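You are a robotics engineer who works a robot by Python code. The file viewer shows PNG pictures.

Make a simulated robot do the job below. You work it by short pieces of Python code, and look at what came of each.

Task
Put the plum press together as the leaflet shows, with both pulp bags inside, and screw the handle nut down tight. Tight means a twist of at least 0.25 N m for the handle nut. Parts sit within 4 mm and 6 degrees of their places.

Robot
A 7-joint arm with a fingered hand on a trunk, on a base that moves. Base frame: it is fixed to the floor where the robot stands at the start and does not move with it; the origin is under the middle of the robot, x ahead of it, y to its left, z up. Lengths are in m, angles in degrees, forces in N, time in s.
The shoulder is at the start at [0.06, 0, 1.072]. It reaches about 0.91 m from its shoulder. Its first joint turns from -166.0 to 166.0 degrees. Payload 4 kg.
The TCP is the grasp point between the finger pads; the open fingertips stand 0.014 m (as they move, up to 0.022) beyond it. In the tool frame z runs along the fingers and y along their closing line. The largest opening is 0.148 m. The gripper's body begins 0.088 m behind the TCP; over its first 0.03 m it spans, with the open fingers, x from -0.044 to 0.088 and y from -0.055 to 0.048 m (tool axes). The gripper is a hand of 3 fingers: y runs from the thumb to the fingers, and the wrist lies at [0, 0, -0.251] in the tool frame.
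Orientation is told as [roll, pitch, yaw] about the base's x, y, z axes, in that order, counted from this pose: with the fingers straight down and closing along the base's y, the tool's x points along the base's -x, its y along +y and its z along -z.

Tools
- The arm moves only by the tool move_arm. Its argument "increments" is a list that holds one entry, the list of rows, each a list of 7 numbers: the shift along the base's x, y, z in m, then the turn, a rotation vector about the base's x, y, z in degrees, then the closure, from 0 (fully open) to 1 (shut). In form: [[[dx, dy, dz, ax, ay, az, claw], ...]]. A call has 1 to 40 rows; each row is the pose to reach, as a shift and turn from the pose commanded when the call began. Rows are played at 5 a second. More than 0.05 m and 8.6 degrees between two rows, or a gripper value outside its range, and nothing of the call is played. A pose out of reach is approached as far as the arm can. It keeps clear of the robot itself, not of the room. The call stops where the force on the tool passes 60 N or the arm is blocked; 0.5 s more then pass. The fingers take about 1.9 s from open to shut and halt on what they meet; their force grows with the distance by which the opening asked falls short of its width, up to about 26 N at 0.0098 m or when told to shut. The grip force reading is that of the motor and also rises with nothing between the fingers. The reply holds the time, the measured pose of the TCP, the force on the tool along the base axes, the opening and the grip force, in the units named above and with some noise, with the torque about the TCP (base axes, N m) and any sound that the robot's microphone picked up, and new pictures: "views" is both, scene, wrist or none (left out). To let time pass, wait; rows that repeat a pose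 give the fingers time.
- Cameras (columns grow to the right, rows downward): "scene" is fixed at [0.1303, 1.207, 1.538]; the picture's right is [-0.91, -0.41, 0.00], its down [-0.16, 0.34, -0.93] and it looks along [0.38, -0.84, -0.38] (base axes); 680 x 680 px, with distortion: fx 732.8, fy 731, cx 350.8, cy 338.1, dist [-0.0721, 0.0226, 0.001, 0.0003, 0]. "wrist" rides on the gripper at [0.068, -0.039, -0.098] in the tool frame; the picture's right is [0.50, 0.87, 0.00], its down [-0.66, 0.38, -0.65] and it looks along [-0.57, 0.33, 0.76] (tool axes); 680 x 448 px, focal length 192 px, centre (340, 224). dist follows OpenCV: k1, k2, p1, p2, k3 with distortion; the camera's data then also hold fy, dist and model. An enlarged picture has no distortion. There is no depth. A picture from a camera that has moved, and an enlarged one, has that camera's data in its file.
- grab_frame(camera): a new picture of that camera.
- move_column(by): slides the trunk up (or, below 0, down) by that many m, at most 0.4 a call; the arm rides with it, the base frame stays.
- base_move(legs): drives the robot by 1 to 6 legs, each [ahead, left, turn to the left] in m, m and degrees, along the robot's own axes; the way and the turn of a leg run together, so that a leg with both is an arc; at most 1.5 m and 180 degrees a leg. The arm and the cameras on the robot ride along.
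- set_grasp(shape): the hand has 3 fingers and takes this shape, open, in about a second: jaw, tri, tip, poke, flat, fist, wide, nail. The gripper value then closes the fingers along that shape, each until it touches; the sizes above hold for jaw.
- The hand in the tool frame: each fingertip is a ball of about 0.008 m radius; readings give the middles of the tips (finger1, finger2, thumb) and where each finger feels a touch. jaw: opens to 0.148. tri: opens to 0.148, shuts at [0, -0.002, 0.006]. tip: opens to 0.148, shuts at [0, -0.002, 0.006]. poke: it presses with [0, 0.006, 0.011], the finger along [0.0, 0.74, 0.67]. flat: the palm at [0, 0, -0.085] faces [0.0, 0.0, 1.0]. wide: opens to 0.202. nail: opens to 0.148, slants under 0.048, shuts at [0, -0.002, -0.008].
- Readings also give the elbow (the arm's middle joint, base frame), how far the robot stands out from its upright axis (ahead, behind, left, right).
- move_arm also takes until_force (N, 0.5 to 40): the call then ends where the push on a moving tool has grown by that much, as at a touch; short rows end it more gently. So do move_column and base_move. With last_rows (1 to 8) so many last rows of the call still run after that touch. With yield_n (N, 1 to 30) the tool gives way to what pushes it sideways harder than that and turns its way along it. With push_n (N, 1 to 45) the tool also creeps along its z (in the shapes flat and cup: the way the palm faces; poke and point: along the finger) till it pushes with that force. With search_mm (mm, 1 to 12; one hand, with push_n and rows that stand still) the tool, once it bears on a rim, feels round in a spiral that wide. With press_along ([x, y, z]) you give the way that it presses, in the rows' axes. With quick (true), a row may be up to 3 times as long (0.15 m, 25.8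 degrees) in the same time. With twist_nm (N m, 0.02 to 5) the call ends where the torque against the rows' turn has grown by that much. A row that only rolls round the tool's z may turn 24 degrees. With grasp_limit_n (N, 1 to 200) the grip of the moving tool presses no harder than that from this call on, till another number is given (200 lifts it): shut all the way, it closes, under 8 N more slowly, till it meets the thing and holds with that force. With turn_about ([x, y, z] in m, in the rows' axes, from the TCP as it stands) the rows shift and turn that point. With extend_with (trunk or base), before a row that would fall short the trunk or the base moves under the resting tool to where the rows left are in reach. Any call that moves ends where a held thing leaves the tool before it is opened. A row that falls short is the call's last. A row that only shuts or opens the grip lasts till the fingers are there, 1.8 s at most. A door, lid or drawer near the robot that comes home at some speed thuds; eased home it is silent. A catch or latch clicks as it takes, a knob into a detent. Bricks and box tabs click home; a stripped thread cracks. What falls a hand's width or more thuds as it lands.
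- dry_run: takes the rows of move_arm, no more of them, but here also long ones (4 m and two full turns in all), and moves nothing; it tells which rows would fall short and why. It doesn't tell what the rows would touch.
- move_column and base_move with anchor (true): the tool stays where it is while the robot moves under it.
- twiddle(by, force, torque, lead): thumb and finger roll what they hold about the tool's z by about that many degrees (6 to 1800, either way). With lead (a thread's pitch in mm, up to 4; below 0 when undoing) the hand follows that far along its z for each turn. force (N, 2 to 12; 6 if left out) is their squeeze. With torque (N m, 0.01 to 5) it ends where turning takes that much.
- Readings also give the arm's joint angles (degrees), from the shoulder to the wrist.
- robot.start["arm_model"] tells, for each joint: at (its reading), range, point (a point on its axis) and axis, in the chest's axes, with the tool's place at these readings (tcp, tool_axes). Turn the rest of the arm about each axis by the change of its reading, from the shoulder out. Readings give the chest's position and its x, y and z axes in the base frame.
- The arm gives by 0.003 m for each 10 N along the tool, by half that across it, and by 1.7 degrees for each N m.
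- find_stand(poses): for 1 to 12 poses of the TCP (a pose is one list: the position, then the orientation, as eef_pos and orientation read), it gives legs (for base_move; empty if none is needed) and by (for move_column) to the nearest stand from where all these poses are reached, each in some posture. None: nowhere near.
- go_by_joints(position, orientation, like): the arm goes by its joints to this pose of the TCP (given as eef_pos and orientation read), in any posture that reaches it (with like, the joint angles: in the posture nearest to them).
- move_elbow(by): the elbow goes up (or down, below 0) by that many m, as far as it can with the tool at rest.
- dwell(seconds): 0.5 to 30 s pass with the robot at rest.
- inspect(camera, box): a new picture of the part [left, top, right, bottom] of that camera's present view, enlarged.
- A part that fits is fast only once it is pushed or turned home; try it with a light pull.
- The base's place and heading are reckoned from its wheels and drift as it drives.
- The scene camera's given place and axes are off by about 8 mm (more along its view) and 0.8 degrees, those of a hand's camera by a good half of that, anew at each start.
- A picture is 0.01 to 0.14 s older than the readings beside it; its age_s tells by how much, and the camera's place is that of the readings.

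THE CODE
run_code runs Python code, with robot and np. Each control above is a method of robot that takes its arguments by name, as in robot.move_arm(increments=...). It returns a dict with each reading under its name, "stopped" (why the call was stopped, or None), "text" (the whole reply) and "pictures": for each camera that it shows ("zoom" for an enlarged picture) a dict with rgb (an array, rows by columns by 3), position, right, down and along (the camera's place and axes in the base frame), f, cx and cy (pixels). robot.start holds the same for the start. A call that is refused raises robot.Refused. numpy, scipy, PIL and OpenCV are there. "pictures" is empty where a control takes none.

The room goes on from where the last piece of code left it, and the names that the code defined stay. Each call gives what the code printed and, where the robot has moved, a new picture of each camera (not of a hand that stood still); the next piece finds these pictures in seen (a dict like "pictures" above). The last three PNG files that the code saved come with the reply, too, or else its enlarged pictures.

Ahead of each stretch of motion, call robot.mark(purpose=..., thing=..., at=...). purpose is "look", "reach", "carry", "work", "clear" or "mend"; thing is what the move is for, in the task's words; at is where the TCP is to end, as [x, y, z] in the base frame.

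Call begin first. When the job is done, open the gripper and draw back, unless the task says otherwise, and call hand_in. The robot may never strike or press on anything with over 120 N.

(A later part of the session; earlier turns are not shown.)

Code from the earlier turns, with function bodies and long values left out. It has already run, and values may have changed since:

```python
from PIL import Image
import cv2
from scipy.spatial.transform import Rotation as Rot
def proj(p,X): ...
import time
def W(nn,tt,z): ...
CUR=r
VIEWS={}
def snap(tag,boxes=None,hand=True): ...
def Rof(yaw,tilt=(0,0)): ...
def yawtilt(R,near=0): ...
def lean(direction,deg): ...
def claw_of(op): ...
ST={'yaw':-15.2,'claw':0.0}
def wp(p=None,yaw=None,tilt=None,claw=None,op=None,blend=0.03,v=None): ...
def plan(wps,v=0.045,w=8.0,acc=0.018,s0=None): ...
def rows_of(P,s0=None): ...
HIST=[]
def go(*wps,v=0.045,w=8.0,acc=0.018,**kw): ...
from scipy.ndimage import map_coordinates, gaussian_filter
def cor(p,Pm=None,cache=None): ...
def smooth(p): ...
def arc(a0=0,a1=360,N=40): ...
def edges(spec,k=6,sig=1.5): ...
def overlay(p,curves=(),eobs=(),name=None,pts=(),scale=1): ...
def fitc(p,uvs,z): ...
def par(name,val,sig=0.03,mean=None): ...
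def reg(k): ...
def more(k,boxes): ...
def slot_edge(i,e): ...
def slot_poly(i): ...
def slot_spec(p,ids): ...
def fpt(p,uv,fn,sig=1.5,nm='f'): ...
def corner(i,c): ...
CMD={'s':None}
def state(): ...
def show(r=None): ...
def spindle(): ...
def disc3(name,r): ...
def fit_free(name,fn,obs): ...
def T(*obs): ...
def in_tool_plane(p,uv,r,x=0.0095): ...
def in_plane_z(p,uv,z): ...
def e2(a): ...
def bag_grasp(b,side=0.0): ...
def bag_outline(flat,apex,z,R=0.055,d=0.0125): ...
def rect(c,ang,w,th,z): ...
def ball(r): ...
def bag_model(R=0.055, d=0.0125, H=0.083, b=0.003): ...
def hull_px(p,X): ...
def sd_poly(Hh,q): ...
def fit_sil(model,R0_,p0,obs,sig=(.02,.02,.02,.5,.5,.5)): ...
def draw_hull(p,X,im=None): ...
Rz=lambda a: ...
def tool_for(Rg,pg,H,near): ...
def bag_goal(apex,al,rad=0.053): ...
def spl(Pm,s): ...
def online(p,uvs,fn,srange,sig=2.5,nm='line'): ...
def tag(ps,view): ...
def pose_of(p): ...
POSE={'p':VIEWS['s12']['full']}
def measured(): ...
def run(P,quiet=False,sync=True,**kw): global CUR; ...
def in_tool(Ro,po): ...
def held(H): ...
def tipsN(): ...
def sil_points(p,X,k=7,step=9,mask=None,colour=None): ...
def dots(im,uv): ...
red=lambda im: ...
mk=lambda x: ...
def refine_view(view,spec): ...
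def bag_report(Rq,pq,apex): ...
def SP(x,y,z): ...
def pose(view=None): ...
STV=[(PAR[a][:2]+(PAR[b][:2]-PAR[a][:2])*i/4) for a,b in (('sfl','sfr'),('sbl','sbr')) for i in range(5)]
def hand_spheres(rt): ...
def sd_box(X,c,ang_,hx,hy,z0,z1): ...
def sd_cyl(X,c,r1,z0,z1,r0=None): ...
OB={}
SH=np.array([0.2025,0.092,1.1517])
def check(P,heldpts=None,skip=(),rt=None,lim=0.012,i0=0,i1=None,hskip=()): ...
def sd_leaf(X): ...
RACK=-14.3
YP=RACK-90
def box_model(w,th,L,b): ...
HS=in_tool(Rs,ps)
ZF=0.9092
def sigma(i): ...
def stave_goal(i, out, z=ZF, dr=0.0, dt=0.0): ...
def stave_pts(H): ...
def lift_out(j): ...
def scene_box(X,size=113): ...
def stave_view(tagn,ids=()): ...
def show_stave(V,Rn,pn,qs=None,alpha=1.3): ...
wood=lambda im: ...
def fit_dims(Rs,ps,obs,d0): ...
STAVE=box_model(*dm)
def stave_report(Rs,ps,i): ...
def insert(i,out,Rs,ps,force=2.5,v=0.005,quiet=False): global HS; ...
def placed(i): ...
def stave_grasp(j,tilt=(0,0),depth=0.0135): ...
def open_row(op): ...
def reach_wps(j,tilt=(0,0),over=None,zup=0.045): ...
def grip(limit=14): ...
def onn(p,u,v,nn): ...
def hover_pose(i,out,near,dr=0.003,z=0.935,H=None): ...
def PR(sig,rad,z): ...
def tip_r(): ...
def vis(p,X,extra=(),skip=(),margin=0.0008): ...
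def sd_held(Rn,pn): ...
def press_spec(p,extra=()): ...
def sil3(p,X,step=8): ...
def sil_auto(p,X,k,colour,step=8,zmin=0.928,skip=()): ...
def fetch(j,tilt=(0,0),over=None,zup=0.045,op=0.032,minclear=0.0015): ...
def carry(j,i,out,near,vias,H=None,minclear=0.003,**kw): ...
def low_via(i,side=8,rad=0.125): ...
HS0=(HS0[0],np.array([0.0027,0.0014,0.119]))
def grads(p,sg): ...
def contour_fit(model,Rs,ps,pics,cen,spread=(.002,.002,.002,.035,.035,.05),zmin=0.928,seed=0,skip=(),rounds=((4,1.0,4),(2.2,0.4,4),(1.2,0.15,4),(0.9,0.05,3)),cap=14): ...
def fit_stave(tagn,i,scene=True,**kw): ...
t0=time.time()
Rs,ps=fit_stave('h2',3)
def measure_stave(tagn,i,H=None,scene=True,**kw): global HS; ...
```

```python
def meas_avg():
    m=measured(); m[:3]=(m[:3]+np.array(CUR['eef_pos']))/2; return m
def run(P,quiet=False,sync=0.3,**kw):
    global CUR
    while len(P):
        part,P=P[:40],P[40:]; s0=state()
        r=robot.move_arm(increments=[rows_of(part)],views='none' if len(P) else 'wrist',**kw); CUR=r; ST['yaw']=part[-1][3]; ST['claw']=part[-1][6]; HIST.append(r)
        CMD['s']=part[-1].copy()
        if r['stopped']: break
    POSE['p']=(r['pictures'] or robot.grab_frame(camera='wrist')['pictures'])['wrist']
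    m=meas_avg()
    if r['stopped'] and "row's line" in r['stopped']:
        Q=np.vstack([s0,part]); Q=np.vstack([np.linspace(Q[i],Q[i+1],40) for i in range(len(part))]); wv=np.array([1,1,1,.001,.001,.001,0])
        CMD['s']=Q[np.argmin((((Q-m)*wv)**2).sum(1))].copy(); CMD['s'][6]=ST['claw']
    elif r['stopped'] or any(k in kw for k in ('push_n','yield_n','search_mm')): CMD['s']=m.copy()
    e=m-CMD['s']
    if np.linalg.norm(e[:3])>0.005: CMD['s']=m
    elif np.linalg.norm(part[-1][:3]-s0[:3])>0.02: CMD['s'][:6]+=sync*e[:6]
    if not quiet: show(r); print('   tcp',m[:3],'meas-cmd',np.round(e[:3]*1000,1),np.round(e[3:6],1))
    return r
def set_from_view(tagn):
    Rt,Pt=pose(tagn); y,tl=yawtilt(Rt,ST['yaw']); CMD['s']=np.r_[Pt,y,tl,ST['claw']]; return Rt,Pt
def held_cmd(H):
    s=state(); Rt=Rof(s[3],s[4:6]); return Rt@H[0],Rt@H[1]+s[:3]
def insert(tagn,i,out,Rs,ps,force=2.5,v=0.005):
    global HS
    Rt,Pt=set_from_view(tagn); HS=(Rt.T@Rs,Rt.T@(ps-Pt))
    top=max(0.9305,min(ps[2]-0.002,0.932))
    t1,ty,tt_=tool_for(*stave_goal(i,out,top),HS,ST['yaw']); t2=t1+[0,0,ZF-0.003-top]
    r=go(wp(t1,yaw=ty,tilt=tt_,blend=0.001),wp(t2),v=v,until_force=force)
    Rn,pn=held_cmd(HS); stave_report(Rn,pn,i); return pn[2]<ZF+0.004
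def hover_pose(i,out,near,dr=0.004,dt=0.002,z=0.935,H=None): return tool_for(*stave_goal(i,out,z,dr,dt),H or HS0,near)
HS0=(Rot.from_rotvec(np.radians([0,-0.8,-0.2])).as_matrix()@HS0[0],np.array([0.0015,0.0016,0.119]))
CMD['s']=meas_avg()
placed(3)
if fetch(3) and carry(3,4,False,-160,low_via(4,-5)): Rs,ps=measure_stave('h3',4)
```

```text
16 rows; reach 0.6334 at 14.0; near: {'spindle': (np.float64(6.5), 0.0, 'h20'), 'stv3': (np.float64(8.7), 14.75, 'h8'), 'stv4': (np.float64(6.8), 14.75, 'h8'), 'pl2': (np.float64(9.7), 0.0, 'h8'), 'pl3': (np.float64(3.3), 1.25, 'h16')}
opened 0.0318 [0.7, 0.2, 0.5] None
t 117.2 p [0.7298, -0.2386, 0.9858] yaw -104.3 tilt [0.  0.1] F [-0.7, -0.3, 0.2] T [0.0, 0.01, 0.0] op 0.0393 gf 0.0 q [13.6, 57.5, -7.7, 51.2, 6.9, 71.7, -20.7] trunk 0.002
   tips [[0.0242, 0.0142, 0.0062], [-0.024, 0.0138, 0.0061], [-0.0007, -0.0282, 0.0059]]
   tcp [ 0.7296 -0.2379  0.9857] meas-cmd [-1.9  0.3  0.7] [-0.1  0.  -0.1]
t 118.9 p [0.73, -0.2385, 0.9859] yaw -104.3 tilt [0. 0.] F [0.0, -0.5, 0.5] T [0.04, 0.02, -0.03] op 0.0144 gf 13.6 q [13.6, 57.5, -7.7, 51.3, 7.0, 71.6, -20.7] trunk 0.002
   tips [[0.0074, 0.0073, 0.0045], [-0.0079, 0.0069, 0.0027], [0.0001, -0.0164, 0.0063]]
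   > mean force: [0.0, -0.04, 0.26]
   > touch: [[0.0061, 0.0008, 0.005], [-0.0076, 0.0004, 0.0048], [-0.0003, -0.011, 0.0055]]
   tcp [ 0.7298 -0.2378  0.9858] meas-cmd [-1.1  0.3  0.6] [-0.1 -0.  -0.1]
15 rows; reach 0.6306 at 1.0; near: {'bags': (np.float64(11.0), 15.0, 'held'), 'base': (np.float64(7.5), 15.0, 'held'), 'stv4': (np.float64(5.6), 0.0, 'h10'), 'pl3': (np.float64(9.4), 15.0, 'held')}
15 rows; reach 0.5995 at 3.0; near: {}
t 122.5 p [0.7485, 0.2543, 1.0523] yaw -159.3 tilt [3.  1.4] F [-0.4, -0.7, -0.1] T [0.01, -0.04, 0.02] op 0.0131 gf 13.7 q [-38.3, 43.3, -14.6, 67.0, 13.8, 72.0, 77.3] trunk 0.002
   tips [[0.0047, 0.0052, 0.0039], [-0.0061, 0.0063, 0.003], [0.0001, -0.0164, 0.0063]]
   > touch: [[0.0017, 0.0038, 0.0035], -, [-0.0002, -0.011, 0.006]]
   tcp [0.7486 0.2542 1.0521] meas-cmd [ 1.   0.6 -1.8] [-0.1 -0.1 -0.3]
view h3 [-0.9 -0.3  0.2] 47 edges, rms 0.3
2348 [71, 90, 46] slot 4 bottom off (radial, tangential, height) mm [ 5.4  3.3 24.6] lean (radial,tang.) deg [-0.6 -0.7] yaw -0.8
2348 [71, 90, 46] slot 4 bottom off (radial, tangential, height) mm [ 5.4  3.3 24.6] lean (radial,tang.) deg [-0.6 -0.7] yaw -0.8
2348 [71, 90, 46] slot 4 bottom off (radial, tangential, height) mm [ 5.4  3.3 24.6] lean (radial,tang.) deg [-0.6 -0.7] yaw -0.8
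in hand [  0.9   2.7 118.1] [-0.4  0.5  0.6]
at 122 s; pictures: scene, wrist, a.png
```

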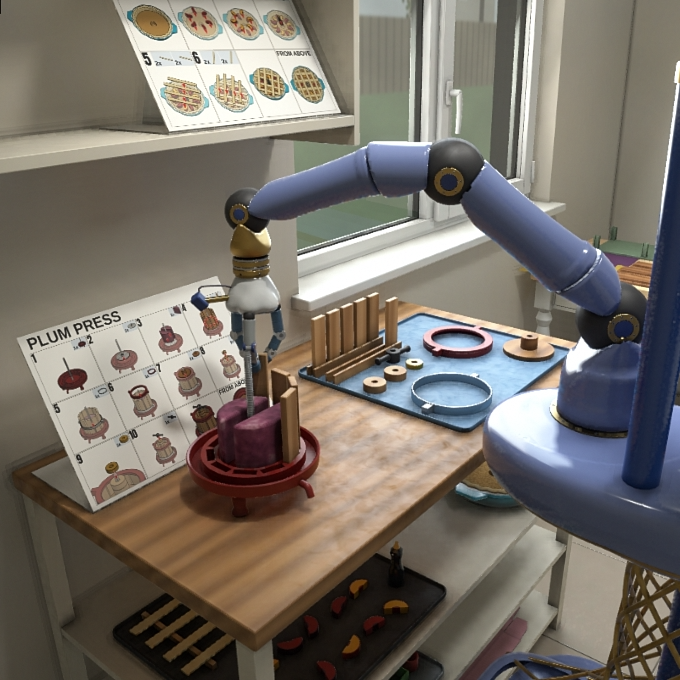

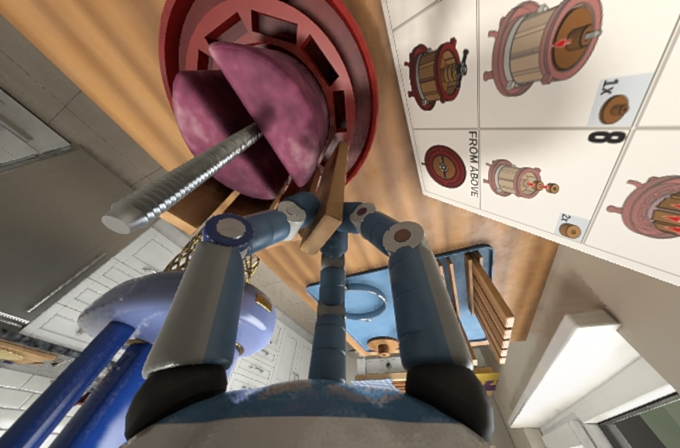

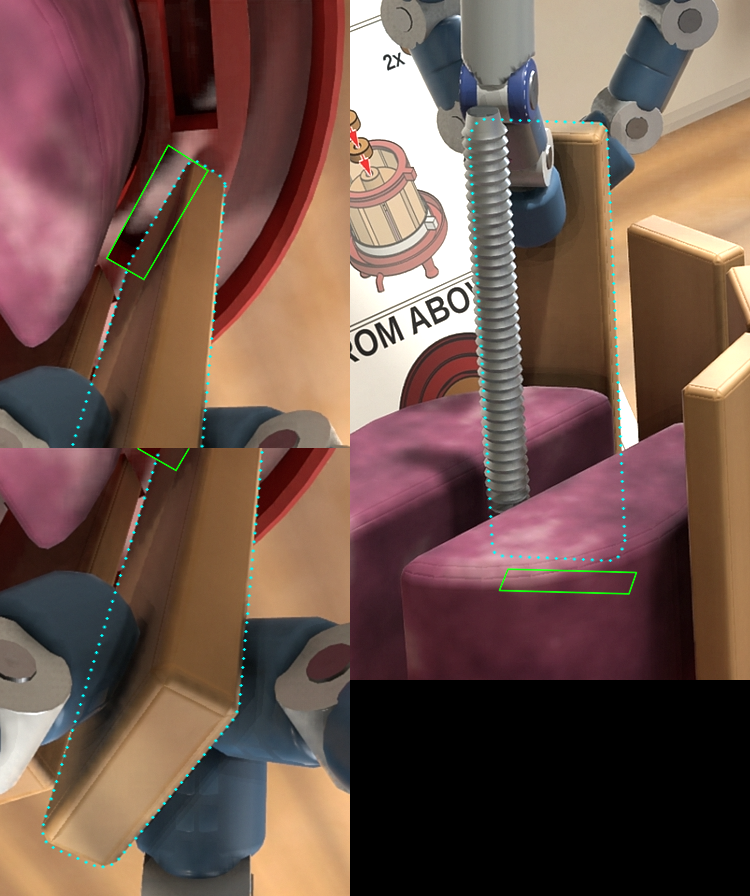

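```python
ok=insert('h3',4,False,Rs,ps)
if ok:
    placed(4)
    via5=lambda s,tp,ty,tt_: lift_out(0)+[wp(s[:3]+W(-0.06,0.02,0.06),blend=0.05),wp(PR(292,0.15,tp[2]+0.013),yaw=ty,tilt=tt_,blend=0.04),wp(PR(sigma(5)-2,0.112,tp[2]+0.013),blend=0.02),wp(tp+[0,0,0.008],blend=0.01),wp(tp)]
    if fetch(4) and carry(4,5,False,-124,via5): Rs,ps=measure_stave('h4',5)
```

```text
t 124.7 p [0.7457, 0.2575, 1.0286] yaw -158.8 tilt [3.1 2.4] F [-0.1, 0.3, -0.9] T [0.0, 0.0, 0.02] op 0.0125 gf 14.1 q [-38.3, 44.7, -13.9, 68.8, 14.3, 69.7, 76.6] trunk 0.002
   tips [[0.0047, 0.0052, 0.0039], [-0.0061, 0.0063, 0.003], [0.0001, -0.0164, 0.0063]]
   > touch: [[0.0022, 0.0034, 0.0055], -, [0.0001, -0.0111, 0.0056]]
   > stopped in row 7: the force on the tool changed by as much as was asked; the commanded pose now lies on the row's line, as far along as the tool got
   tcp [0.7454 0.2574 1.0284] meas-cmd [0.7 0.3 0. ] [-0.2  0.2  0.1]
slot 4 bottom off (radial, tangential, height) mm [-0.1  0.2  0.9] lean (radial,tang.) deg [0.1 0. ] yaw -0.1
18 rows; reach 0.6499 at 16.0; near: {'spindle': (np.float64(4.4), 0.0, 'h20'), 'stv4': (np.float64(8.7), 16.75, 'h8'), 'pl3': (np.float64(8.4), 0.0, 'h8'), 'pl4': (np.float64(3.7), 0.0, 'h0')}
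opened 0.0328 [0.1, -0.3, 1.1] None
t 129.9 p [0.7187, -0.2882, 0.9846] yaw -104.3 tilt [0.1 0.2] F [-0.1, 0.0, -0.3] T [-0.02, 0.01, 0.01] op 0.0398 gf 0.1 q [18.5, 63.4, -8.1, 39.6, 7.5, 77.5, -24.6] trunk 0.002
   tips [[0.0246, 0.014, 0.0069], [-0.024, 0.0128, 0.0067], [0.0001, -0.0275, 0.0061]]
   tcp [ 0.7185 -0.2875  0.9848] meas-cmd [-1.1 -1.6 -0.2] [-0.   0.1  0.1]
t 131.8 p [0.7187, -0.288, 0.9848] yaw -104.3 tilt [0.1 0.2] F [-0.5, -0.3, -0.4] T [0.02, 0.06, -0.03] op 0.0142 gf 13.4 q [18.4, 63.4, -8.1, 39.7, 7.4, 77.5, -24.6] trunk 0.002
   tips [[0.006, 0.0066, 0.0026], [-0.0062, 0.0065, 0.003], [0.0001, -0.015, 0.0064]]
   > mean force: [0.18, 0.04, 0.09]
   > touch: [[0.0052, 0.0032, 0.0026], [-0.0046, 0.0025, 0.0022], [0.0001, -0.01, 0.0061]]
   tcp [ 0.7184 -0.2872  0.985 ] meas-cmd [-0.8 -0.9  0.1] [-0.   0.1  0.1]
17 rows; reach 0.6548 at 15.0; near: {'bags': (np.float64(11.0), 17.0, 'held'), 'base': (np.float64(7.5), 17.0, 'held'), 'pl4': (np.float64(9.4), 17.0, 'held')}
17 rows; reach 0.6548 at 15.0; near: {}
t 135.8 p [0.7846, 0.2826, 1.0522] yaw -123.2 tilt [1.1 3.1] F [0.3, -0.4, -0.7] T [0.03, 0.0, -0.04] op 0.0126 gf 13.6 q [-35.3, 55.4, -7.4, 43.0, 8.1, 84.5, 48.0] trunk 0.002
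   tips [[0.0068, 0.006, 0.0032], [-0.0061, 0.0061, 0.0031], [-0.0002, -0.0155, 0.0065]]
   > touch: [[0.0044, 0.0032, 0.0049], [-0.0035, 0.0026, 0.0047], [-0.0009, -0.0105, 0.0057]]
   tcp [0.7844 0.2826 1.0528] meas-cmd [-0.9 -2.2 -1.1] [-0.  -0.3  0. ]
view h4 [-0.6  0.1 -0.1] 47 edges, rms 0.29
2631 [69, 88, 72] slot 5 bottom off (radial, tangential, height) mm [ 5.3 -3.1 24.6] lean (radial,tang.) deg [-0.5  2.1] yaw -0.1
2631 [69, 88, 72] slot 5 bottom off (radial, tangential, height) mm [ 5.3 -3.1 24.6] lean (radial,tang.) deg [-0.5  2.1] yaw -0.1
2631 [69, 88, 72] slot 5 bottom off (radial, tangential, height) mm [ 5.3 -3.1 24.6] lean (radial,tang.) deg [-0.5  2.1] yaw -0.1
in hand [ -0.6   2.4 119.7] [-0.4 -1.9  0.2]
at 136 s; pictures: scene, wrist, a.png
```

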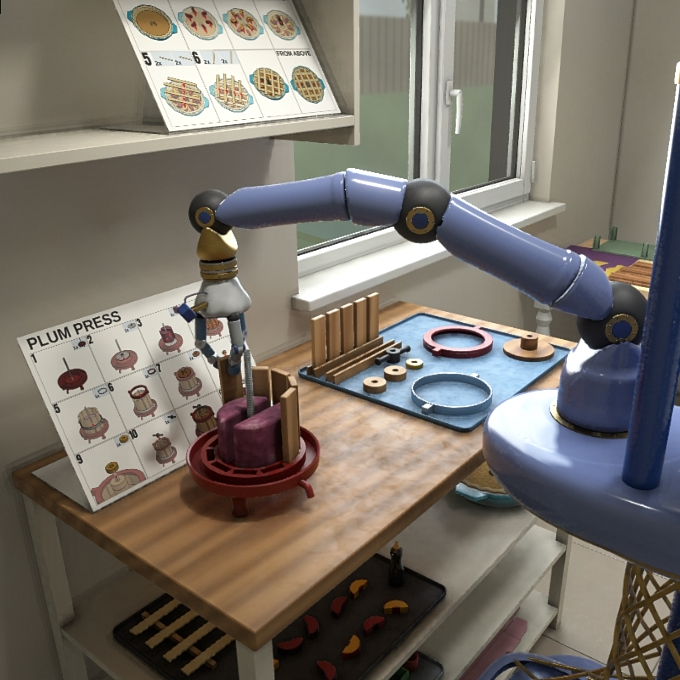

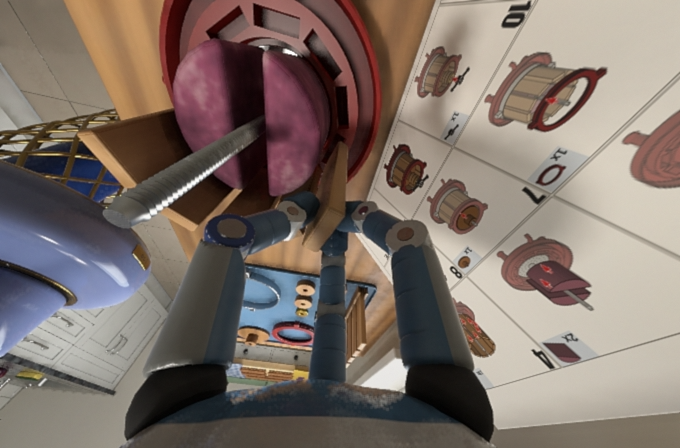

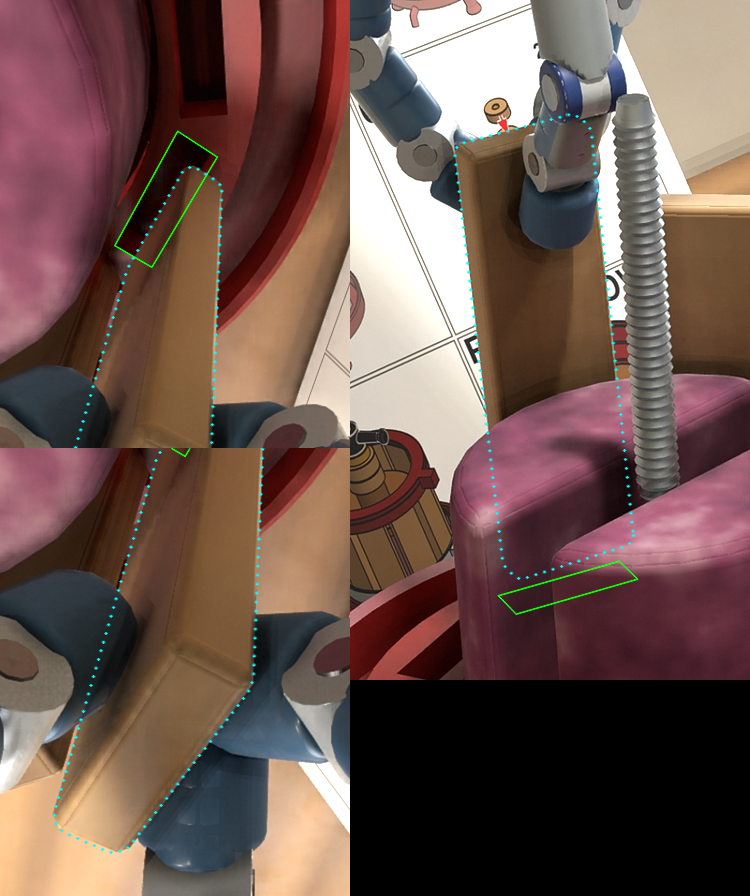

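```python
ok=insert('h4',5,False,Rs,ps)
if ok: placed(5)
TDIR=RACK+90
def rack_tilt(side,back): return lean(TDIR,side)+lean(RACK+180,back)
def H_guess(side):
    c=HS0[1]+HS0[0]@np.array([0,0,0.1135]); Ry=Rot.from_rotvec([0,np.radians(side),0]).as_matrix()
    return Ry@HS0[0],c+Ry@(HS0[1]-c)
HS0=(Rot.from_rotvec(np.radians([-0.2,-0.4,0.2])).as_matrix()@HS0[0],np.array([0.0008,0.002,0.119]))
for side in (-15,25):
    H=H_guess(side); print(side,(Rof(YP,rack_tilt(side,0))@H[0])[:,2])
for i,side,near in ((6,-15,-88),(7,25,-52),(8,2,-16),(0,3.5,56)):
    tp,ty,tt_=hover_pose(i,False,near,H=H_guess(side)); print(i,tp,ty,tt_,np.linalg.norm(tp-Rof(ty,tt_)[:,2]*0.251-SH))
for j,side,back in ((5,-15,4),(6,25,2),(7,2,5),(8,2,8),(9,3.5,11)):
    tl=rack_tilt(side,back); g=stave_grasp(j,tl); print(j,np.linalg.norm(g+[0,0,0.04]-Rof(YP,tl)[:,2]*0.251-SH))
```

```text
t 138.0 p [0.7825, 0.285, 1.0278] yaw -123.3 tilt [3.3 2.8] F [-0.3, -1.2, 0.5] T [0.02, 0.05, -0.01] op 0.0136 gf 14.0 q [-34.8, 54.2, -6.5, 49.8, 9.3, 78.1, 46.8] trunk 0.002
   tips [[0.0059, 0.0061, 0.0032], [-0.0061, 0.0061, 0.0031], [-0.0002, -0.0155, 0.0065]]
   > touch: [-, [-0.003, 0.003, 0.0039], [-0.0003, -0.0105, 0.0057]]
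   > stopped in row 7: the force on the tool changed by as much as was asked; the commanded pose now lies on the row's line, as far along as the tool got
   tcp [0.7821 0.2843 1.0283] meas-cmd [2.8 0.4 0. ] [-0.   0.1  0.3]
slot 5 bottom off (radial, tangential, height) mm [ 0.4  0.5 -0.3] lean (radial,tang.) deg [0.1 0. ] yaw -0.0
-15 [-0.06    0.0116  0.9981]
25 [-0.06    0.0116  0.9981]
6 [0.7976 0.3305 1.0536] -87.53392459099592 [14.6079  4.1693] 0.6537512743418844
7 [0.7781 0.3793 1.0535] -50.29741297767009 [-21.6774 -13.3024] 0.6556458744694206
8 [0.7382 0.4038 1.0539] -15.01232340702432 [-3.9504 -1.2235] 0.6425472099931929
0 [0.6517 0.3695 1.0539] 57.03350800855358 [ 1.2022 -4.9517] 0.5291707428830053
5 0.6512338846394119
6 0.6487105801748354
7 0.6525067413553767
8 0.6513349245067068
9 0.651724307694321
at 138 s; pictures: scene, wrist
```

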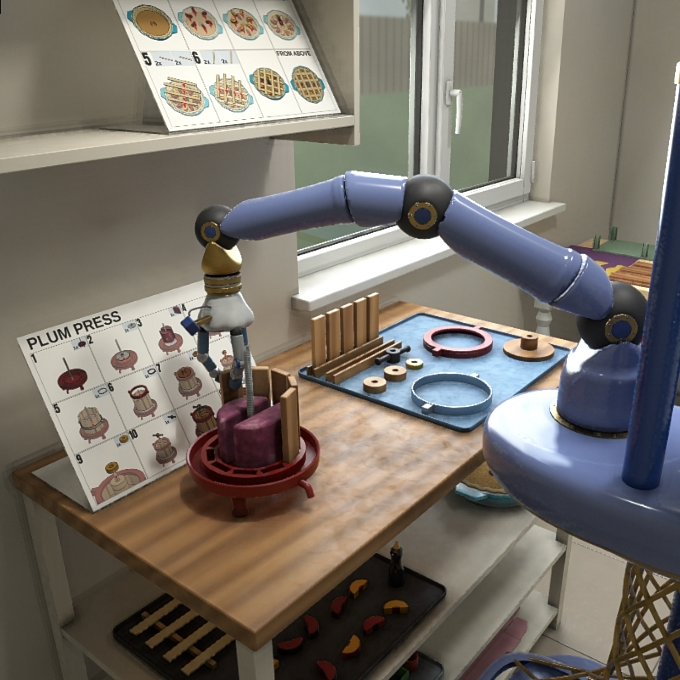

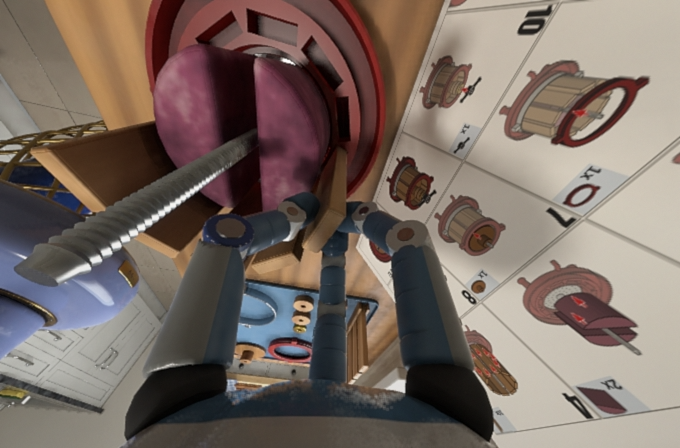

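```python
r=fetch(5,rack_tilt(-15,4))
if r:
    Hg=H_guess(-15); HS=Hg
    V,Rn,pn=stave_view('g5'); Rs,ps,sc_,nn_=contour_fit(STAVE,Rz(RACK),np.r_[STV[5],0.8655],V['z'][:2]+[V['scene']],np.array([0,0,0.115]),zmin=0.888)
    Hr=in_tool(Rs,ps); print('lean in rack',Rz(RACK).T@Rs[:,2],'in hand',Hr[1],Hg[1],np.degrees(Rot.from_matrix(Hr[0]@Hg[0].T).as_rotvec()))
    X=STAVE@Rs.T+ps; Image.fromarray(np.vstack([draw_hull(p,X) for p in (V['z'][0],V['scene'])])).save('a.png')
```

```text
14 rows; reach 0.6490 at 12.0; near: {'spindle': (np.float64(5.1), 0.0, 'h20'), 'stv5': (np.float64(7.0), 11.75, 'h8'), 'stv6': (np.float64(6.9), 11.75, 'h8'), 'pl4': (np.float64(7.9), 0.0, 'h8'), 'pl5': (np.float64(3.5), 0.0, 'h0')}
opened 0.0314 [-0.1, 0.6, 0.5] None
t 142.7 p [0.8225, -0.1094, 0.984] yaw -104.2 tilt [14.  -7.5] F [-0.8, 1.0, -0.7] T [-0.03, 0.04, 0.0] op 0.0383 gf 0.1 q [8.9, 64.1, 0.1, 39.6, 16.3, 75.7, -13.8] trunk 0.002
   tips [[0.0238, 0.0148, 0.0057], [-0.0245, 0.0141, 0.0058], [0.0002, -0.0278, 0.0061]]
   tcp [ 0.8219 -0.1092  0.9839] meas-cmd [ 1.5  1.8 -1.3] [0.1 0.4 0. ]
t 144.4 p [0.8221, -0.109, 0.9839] yaw -104.1 tilt [14.1 -7.4] F [-1.3, 0.3, 0.3] T [0.04, 0.05, 0.02] op 0.0128 gf 14.2 q [8.8, 64.1, 0.1, 39.6, 16.2, 75.8, -13.8] trunk 0.002
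   tips [[0.0063, 0.0088, 0.0037], [-0.0069, 0.0087, 0.0028], [0.0001, -0.0138, 0.0059]]
   > mean force: [-0.32, -0.18, -0.09]
   > touch: [[0.0048, 0.0034, 0.0029], [-0.0065, 0.0046, 0.003], [0.0002, -0.0093, 0.0062]]
   tcp [ 0.8221 -0.1089  0.9841] meas-cmd [ 1.2  1.5 -0.7] [0.2 0.3 0.1]
lean in rack [ 0.0672 -0.0449  0.9967] in hand [-0.0264 -0.019   0.1132] [-0.0285  0.002   0.1152] [11.1379  2.0442  1.4886]
at 144 s; pictures: scene, wrist, a.png
```

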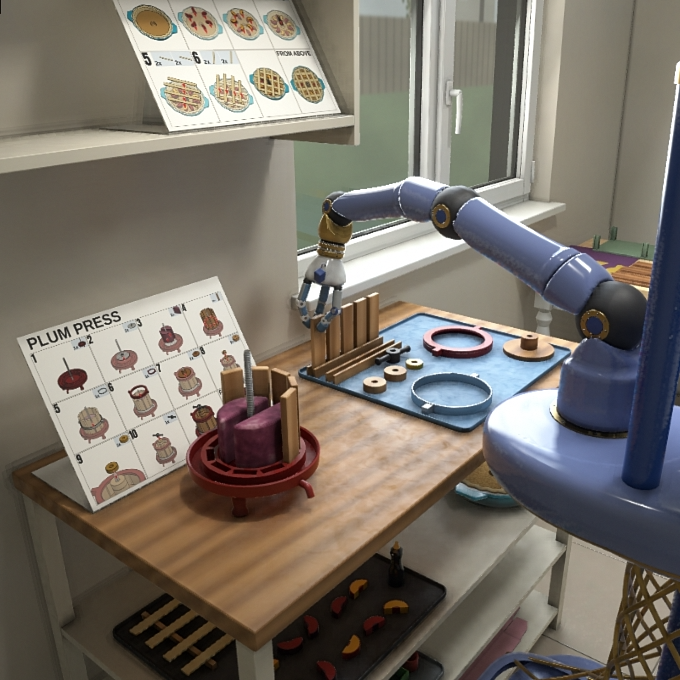

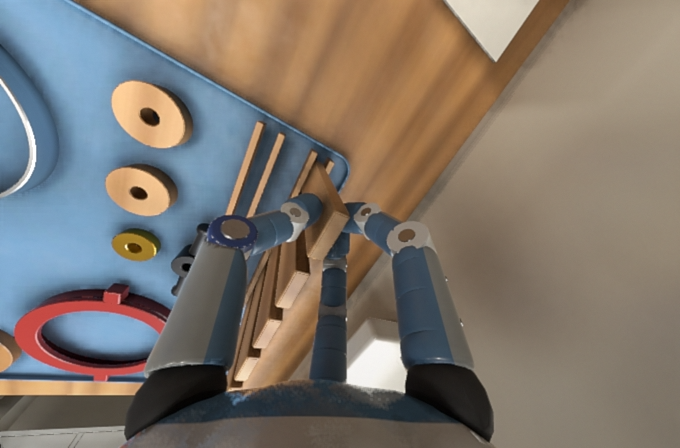

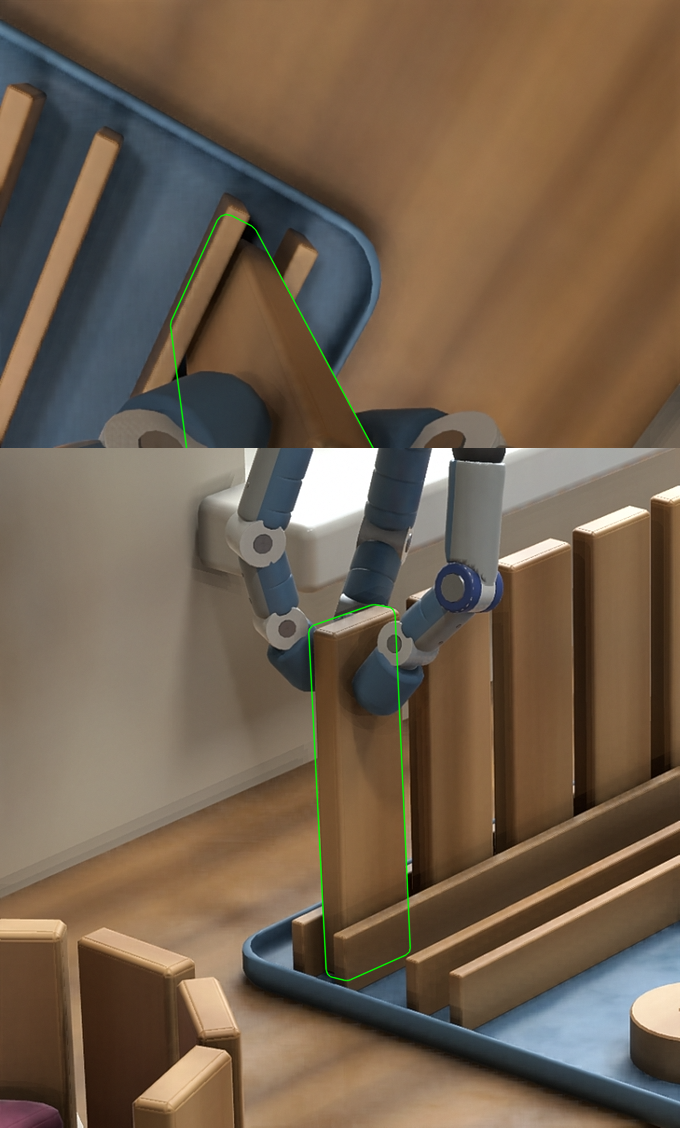

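```python
def H_back(H,deg):
    c=H[1]+H[0]@np.array([0,0,0.1135]); Rx=Rot.from_rotvec([np.radians(deg),0,0]).as_matrix(); return Rx@H[0],c+Rx@(H[1]-c)
def carry2(w_,Hs,at,minclear=0.003):
    P=plan(w_,w=8.4); pts_=np.vstack([stave_pts(H) for H in Hs]); rc,best=check(P,pts_,rt=[.008,.008,.017],hskip=('rail2','rail7','tray')); _,b2=check(P,pts_,rt=[.008,.008,.017],i0=3.5,lim=-1)
    txt=robot.dry_run(increments=[rows_of(P[:40])])['text']
    if rc>0.661 or min(v[0] for v in list(best.values())+list(b2.values()))<minclear or not txt.startswith('every row'): print('NOT RUN',txt,{k:v for k,v in b2.items() if v[0]<0.006}); return None
    robot.mark(purpose='carry',thing='stave',at=[float(x) for x in at]); return go(*w_,w=8.4)
Hs=[Hg,H_back(Hg,7.3)]; print(Hs[1][1])
tp,ty,tt_=hover_pose(6,False,-88,H=Hg); s=state(); ex=lean(195,6)
w_=lift_out(5)+[wp(s[:3]+W(-0.075,0.02,0.062),blend=0.05),wp(PR(295,0.15,1.07),yaw=ty-15,tilt=tt_+ex,blend=0.04),wp(PR(330,0.113,1.068),yaw=ty-10,tilt=tt_+ex*1.2,blend=0.03),wp(PR(355,0.102,1.066),yaw=ty,blend=0.015),wp(PR(sigma(6)+1,0.081,1.058),tilt=tt_+ex*0.8)]
r=carry2(w_,Hs,tp-[0,0,0.026])
```

```text
[-0.0285 -0.012   0.1152]
15 rows; reach 0.6475 at 2.0; near: {'bags': (np.float64(8.8), 15.0, 'held'), 'base': (np.float64(11.1), 15.0, 'held'), 'stv6': (np.float64(2.9), 0.5, 'h10'), 'pl5': (np.float64(9.6), 12.25, 'held')}
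15 rows; reach 0.6401 at 14.0; near: {}
NOT RUN every row is in reach
fingertips at the last pose, as now bent (base frame): [[0.809, 0.34, 1.056], [0.81, 0.327, 1.054], [0.786, 0.334, 1.052]] {}
at 144 s; pictures: scene, wrist
```

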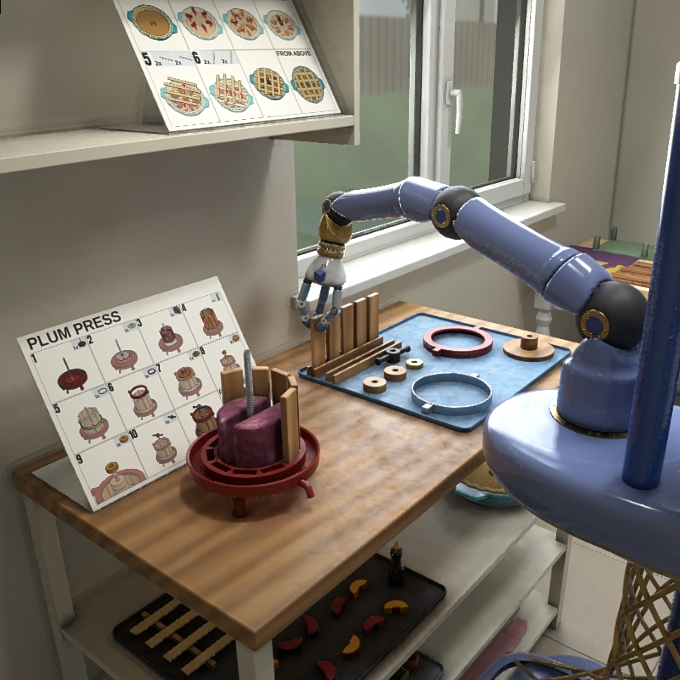

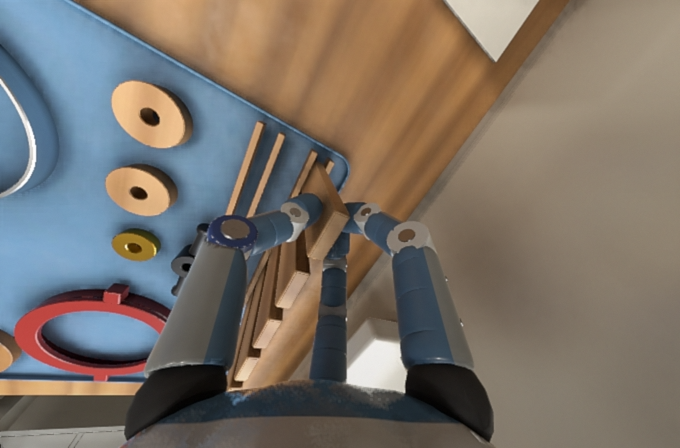

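```python
def stave_view(tagn,ids=()):
    Rn,pn=held(HS); X=STAVE@Rn.T+pn; pw=dict(POSE['p']); pw['view']='tmpv'
    b=proj(cor(pw),pn)[0]; cy=(b[1]+200)/2; cx=(b[0]+328)/2; hh=max(56,(200-b[1])/2+26)
    V=snap(tagn,[(cx-hh*1.518,cy-hh,cx+hh*1.518,cy+hh),(275,170,388,270)]); V['scene']=robot.inspect(camera='scene',box=scene_box(X))['pictures']['zoom']; reg(tagn); return V,Rn,pn
r=carry2(w_,Hs,tp-[0,0,0.026],0.002)
if r: Rs,ps=measure_stave('h5',6,H=H_back(Hg,2.5),spread=(.002,.002,.002,.05,.05,.05))
```

```text
15 rows; reach 0.6475 at 2.0; near: {'bags': (np.float64(8.8), 15.0, 'held'), 'base': (np.float64(11.1), 15.0, 'held'), 'stv6': (np.float64(2.9), 0.5, 'h10'), 'pl5': (np.float64(9.6), 12.25, 'held')}
15 rows; reach 0.6401 at 14.0; near: {}
t 147.9 p [0.7996, 0.3323, 1.059] yaw -87.5 tilt [16.1 -0.5] F [0.7, 1.0, -0.7] T [0.0, 0.03, 0.0] op 0.0123 gf 13.8 q [-28.6, 53.7, 6.6, 47.1, 10.3, 74.4, 12.2] trunk 0.002
   tips [[0.0059, 0.0073, 0.0043], [-0.0078, 0.0077, 0.0037], [-0.0009, -0.0148, 0.0076]]
   > touch: [[0.0066, 0.0026, 0.0055], [-0.0067, 0.0012, 0.0048], [0.0003, -0.0098, 0.0063]]
   tcp [0.7995 0.3328 1.0588] meas-cmd [0.  1.1 0.8] [ 0.   0.2 -0. ]
view h5 [-1.2 -1.1 -0.4] 69 edges, rms 0.16
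2790 [56, 79, 104] slot 6 bottom off (radial, tangential, height) mm [11.1  3.9 29.7] lean (radial,tang.) deg [-2.6 -1.9] yaw -2.6
2789 [56, 79, 104] slot 6 bottom off (radial, tangential, height) mm [11.1  3.9 29.7] lean (radial,tang.) deg [-2.6 -1.9] yaw -2.6
2790 [56, 79, 104] slot 6 bottom off (radial, tangential, height) mm [11.1  3.9 29.7] lean (radial,tang.) deg [-2.6 -1.9] yaw -2.6
in hand [-32.2  -2.5 115.2] [  1.9 -14.2   2.2]
at 148 s; pictures: scene, wrist, a.png
```

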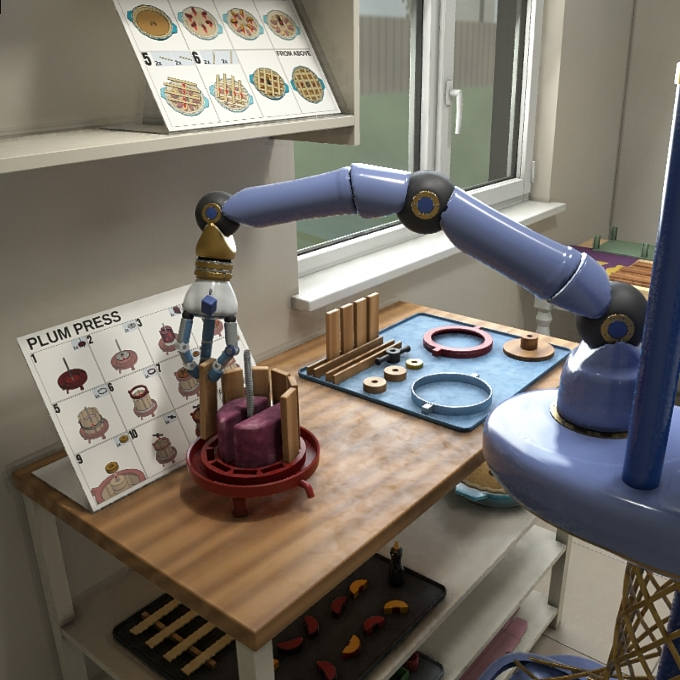

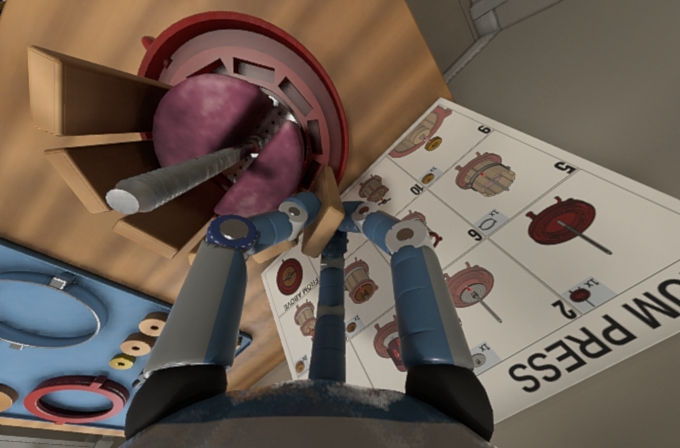

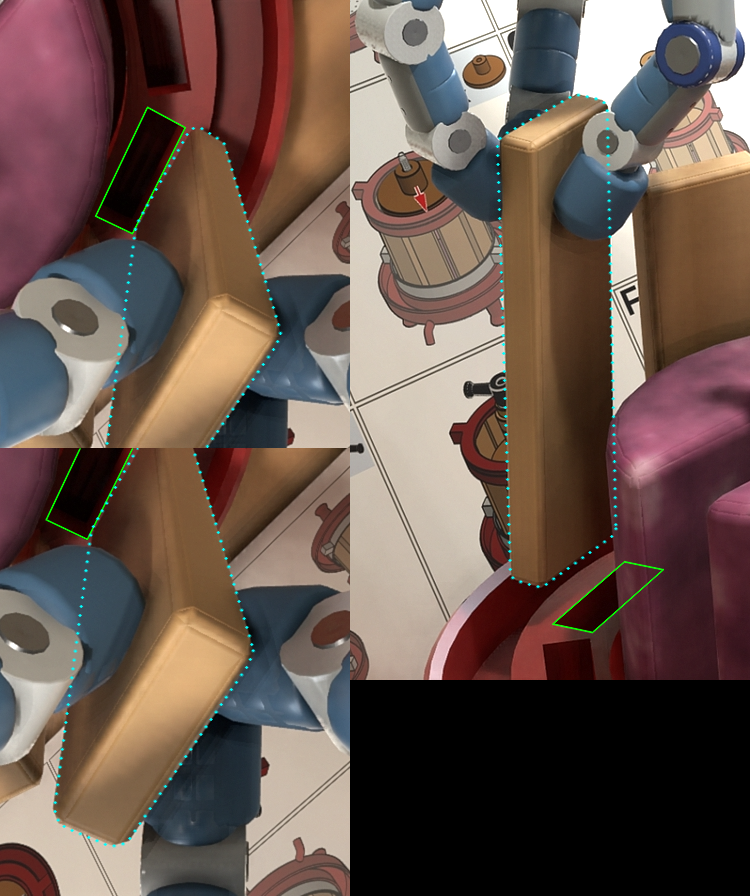

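```python
def insert(tagn,i,out,Rs,ps,force=2.5,v=0.005,minclear=0.001,lean_in=0):
    global HS
    Rt,Pt=set_from_view(tagn); HS=(Rt.T@Rs,Rt.T@(ps-Pt))
    top=max(0.9315,min(ps[2]-0.002,0.933)); Rg,pg=stave_goal(i,out,top)
    t1,ty,tt_=tool_for(Rg,pg,HS,ST['yaw']); t2=t1+[0,0,ZF-0.003-top]
    w_=[wp(t1,yaw=ty,tilt=tt_,blend=0.001),wp(t2)]; P=plan(w_,v=v); rc,best=check(P,rt=[.008,.008,.017],lim=0.006)
    if rc>0.660 or min(b[0] for b in best.values())<minclear: print('NOT RUN'); return False
    r=go(*w_,v=v,until_force=force)
    Rn,pn=held_cmd(HS); stave_report(Rn,pn,i); return pn[2]<ZF+0.004
ok=insert('h5',6,False,Rs,ps)
```

```text
8 rows; reach 0.6435 at 2.0; near: {}
t 150.3 p [0.7946, 0.3329, 1.0286] yaw -85.3 tilt [13.9  2.5] F [0.0, -0.1, 0.5] T [0.0, 0.06, 0.0] op 0.0124 gf 13.4 q [-29.6, 57.7, 6.3, 44.3, 8.9, 76.4, 11.1] trunk 0.002
   tips [[0.0059, 0.0073, 0.0043], [-0.0082, 0.0068, 0.0032], [-0.0009, -0.0148, 0.0076]]
   > touch: [[0.0062, 0.0024, 0.0052], [-0.0069, 0.002, 0.0053], [0.0007, -0.0099, 0.0057]]
   > stopped in row 8: the force on the tool changed by as much as was asked; the commanded pose now lies on the row's line, as far along as the tool got
   tcp [0.7942 0.3334 1.0282] meas-cmd [2.  1.3 0. ] [-0.1 -0.  -0.2]
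slot 6 bottom off (radial, tangential, height) mm [ 0.7  0.3 -0.2] lean (radial,tang.) deg [-0.1  0. ] yaw -0.0
at 150 s; pictures: scene, wrist
```

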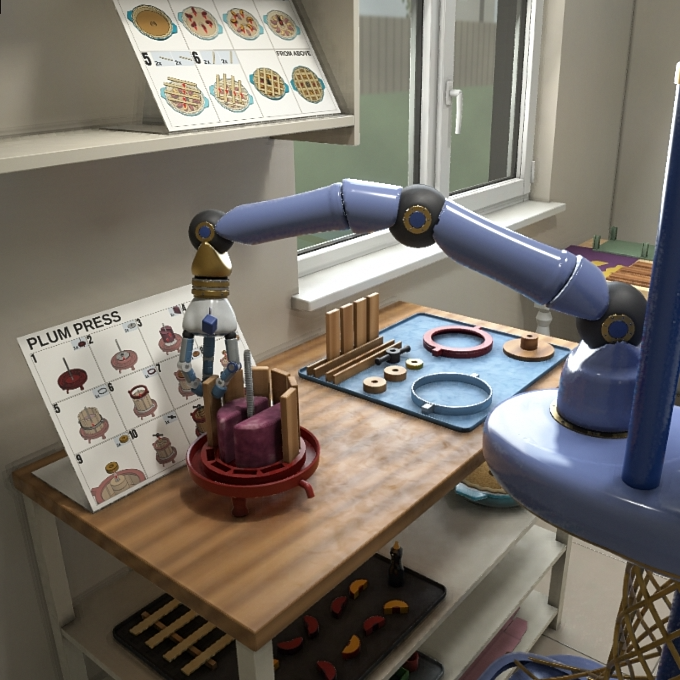

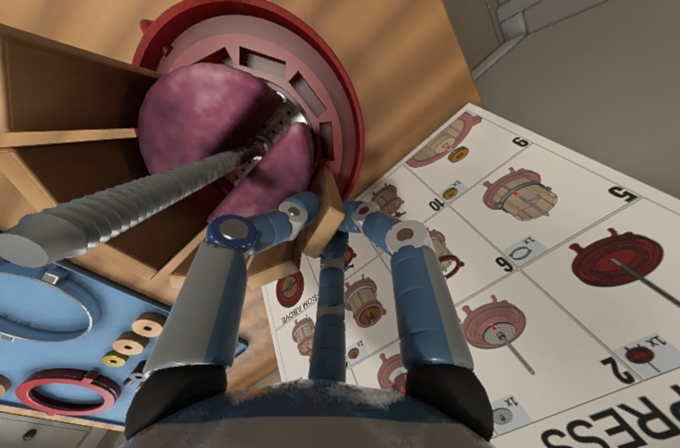

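```python
placed(6)
r=fetch(6,rack_tilt(25,2),zup=0.052)
if r:
    Hg=H_back(H_guess(25),1.0); Hs=[H_back(Hg,-1.5),H_back(Hg,4)]
    tp,ty,tt_=hover_pose(7,False,-52,dr=0.008,dt=0.004,H=Hg); s=state(); ex=lean(205,8); print(tp,ty,tt_)
    w_=lift_out(6)+[wp(s[:3]+W(-0.11,0.03,0.065),blend=0.04),wp(PR(280,0.17,1.18),yaw=ty-25,tilt=tt_*0.5+rack_tilt(25,2)*0.5+ex*0.5,blend=0.05),wp(PR(345,0.072,1.18),yaw=ty-5,tilt=tt_+ex,blend=0.03),wp(PR(sigma(7)+4,0.076,1.172),yaw=ty,blend=0.015),wp(tp+[0,0,0.02],tilt=tt_+ex*0.15,blend=0.01),wp(tp,tilt=tt_+ex*0.05)]
    P=plan(w_,w=8.4); _=check(P,np.vstack([stave_pts(H) for H in Hs]),rt=[.008,.008,.017],i0=3.5,lim=0.02)
```

```text
16 rows; reach 0.6494 at 2.0; near: {'spindle': (np.float64(5.0), 0.0, 'h20'), 'stv6': (np.float64(5.9), 13.75, 'h0'), 'stv7': (np.float64(8.0), 15.75, 'h8'), 'pl5': (np.float64(9.9), 1.25, 'h8'), 'pl6': (np.float64(3.4), 1.25, 'h8')}
opened 0.0321 [-0.3, 0.1, -0.1] None
t 155.2 p [0.811, -0.1547, 0.9821] yaw -104.4 tilt [-24.8   4.4] F [-0.2, 0.5, 0.0] T [0.0, -0.02, 0.0] op 0.0395 gf 0.0 q [-7.2, 65.5, -13.9, 40.7, -13.1, 73.3, 4.3] trunk 0.002
   tips [[0.0248, 0.014, 0.0053], [-0.0252, 0.0139, 0.0057], [-0.0004, -0.0285, 0.0063]]
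   tcp [ 0.8111 -0.1549  0.9828] meas-cmd [ 1.5 -0.3 -1.8] [-0.  -0.2  0.1]
t 156.9 p [0.8108, -0.1546, 0.9818] yaw -104.3 tilt [-24.7   4.4] F [-0.9, -0.3, -0.6] T [0.01, 0.1, 0.01] op 0.0136 gf 13.5 q [-7.2, 65.5, -13.9, 40.6, -13.1, 73.4, 4.3] trunk 0.002
   tips [[0.0075, 0.0084, 0.003], [-0.0058, 0.0078, 0.003], [-0.0001, -0.0142, 0.007]]
   > mean force: [0.03, -0.04, 0.02]
   > touch: [[0.0057, 0.0037, 0.0022], [-0.0069, 0.0031, 0.0024], [0.0001, -0.0084, 0.0063]]
   tcp [ 0.8108 -0.1548  0.9825] meas-cmd [ 0.8 -0.1 -1.6] [ 0.  -0.1  0.1]
[0.7799 0.3833 1.0536] -50.074091807524 [-21.0192 -14.0984]
20 rows; reach 0.6540 at 19.0; near: {'bags': (np.float64(8.8), 20.0, 'held'), 'base': (np.float64(7.3), 20.0, 'held'), 'pl4': (np.float64(17.7), 13.25, 'held'), 'pl5': (np.float64(16.2), 14.75, 'held'), 'pl6': (np.float64(2.1), 16.5, 'held')}
at 157 s; pictures: scene, wrist
```

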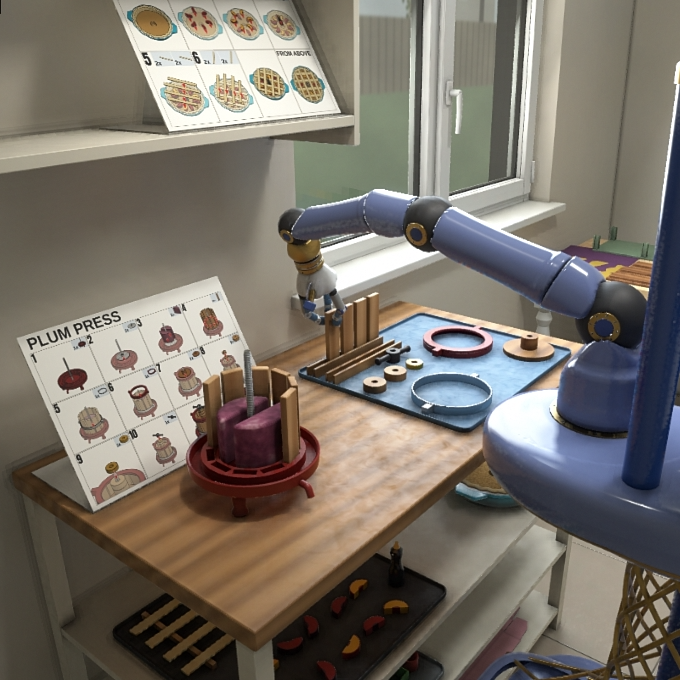

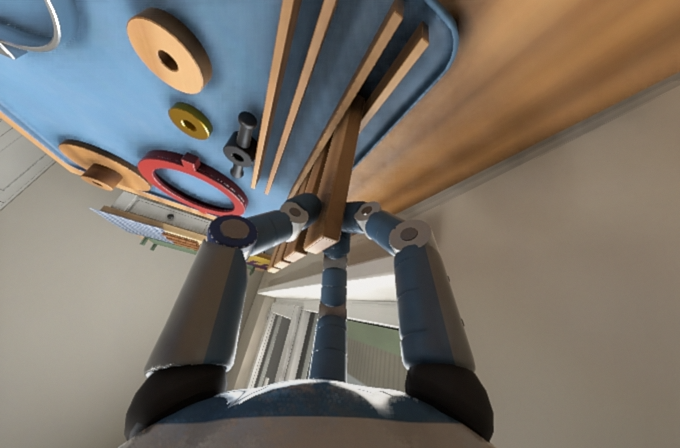

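```python
tp,ty,tt_=hover_pose(7,False,-52,dr=0.008,dt=0.007,H=Hg)
w_=lift_out(6)+[wp(s[:3]+W(-0.11,0.03,0.065),blend=0.04),wp(PR(280,0.17,1.188),yaw=ty-25,tilt=tt_*0.5+rack_tilt(25,2)*0.5+ex*0.5,blend=0.05),wp(PR(350,0.072,1.188),yaw=ty-5,tilt=tt_+ex,blend=0.03),wp(PR(sigma(7)+17,0.080,1.185),yaw=ty,blend=0.015),wp(tp+np.r_[e2(sigma(7)+90)*0.006,0.025],tilt=tt_+ex*0.15,blend=0.012),wp(tp,tilt=tt_+ex*0.05)]
r=carry2(w_,Hs,tp-[0,0,0.026],0.003)
if r: Rs,ps=measure_stave('h6',7,H=Hg,spread=(.002,.002,.002,.05,.05,.05))
```

```text
21 rows; reach 0.6543 at 20.0; near: {'bags': (np.float64(9.0), 21.0, 'held'), 'base': (np.float64(7.3), 21.0, 'held')}
21 rows; reach 0.6543 at 20.0; near: {}
t 161.7 p [0.7785, 0.3867, 1.0531] yaw -49.9 tilt [-21.  -14.7] F [0.9, -0.8, 0.6] T [0.0, -0.01, 0.03] op 0.0133 gf 14.3 q [-52.0, 62.2, -0.1, 33.9, -25.6, 85.3, -0.7] trunk 0.002
   tips [[0.0064, 0.007, 0.0013], [-0.0058, 0.0068, 0.0018], [0.0004, -0.0152, 0.0059]]
   > touch: [[0.0019, 0.0042, 0.0035], [-0.0022, 0.004, 0.0039], [0.0002, -0.0098, 0.0061]]
   tcp [0.7781 0.3874 1.053 ] meas-cmd [ 0.1  1.7 -0.6] [ 0.1 -0.1 -0.2]
view h6 [-0.3 -0.2 -0. ] 5 edges, rms 0.18
3922 [104, 84, 133] slot 7 bottom off (radial, tangential, height) mm [13.   8.8 27.2] lean (radial,tang.) deg [-1.7  1.2] yaw 3.6
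3922 [104, 84, 133] slot 7 bottom off (radial, tangential, height) mm [13.   8.8 27.2] lean (radial,tang.) deg [-1.7  1.2] yaw 3.6
3920 [104, 84, 133] slot 7 bottom off (radial, tangential, height) mm [13.   8.8 27.2] lean (radial,tang.) deg [-1.7  1.2] yaw 3.6
in hand [ 48.    3.1 106.1] [-0.9 23.9 -2.8]
at 162 s; pictures: scene, wrist, a.png
```

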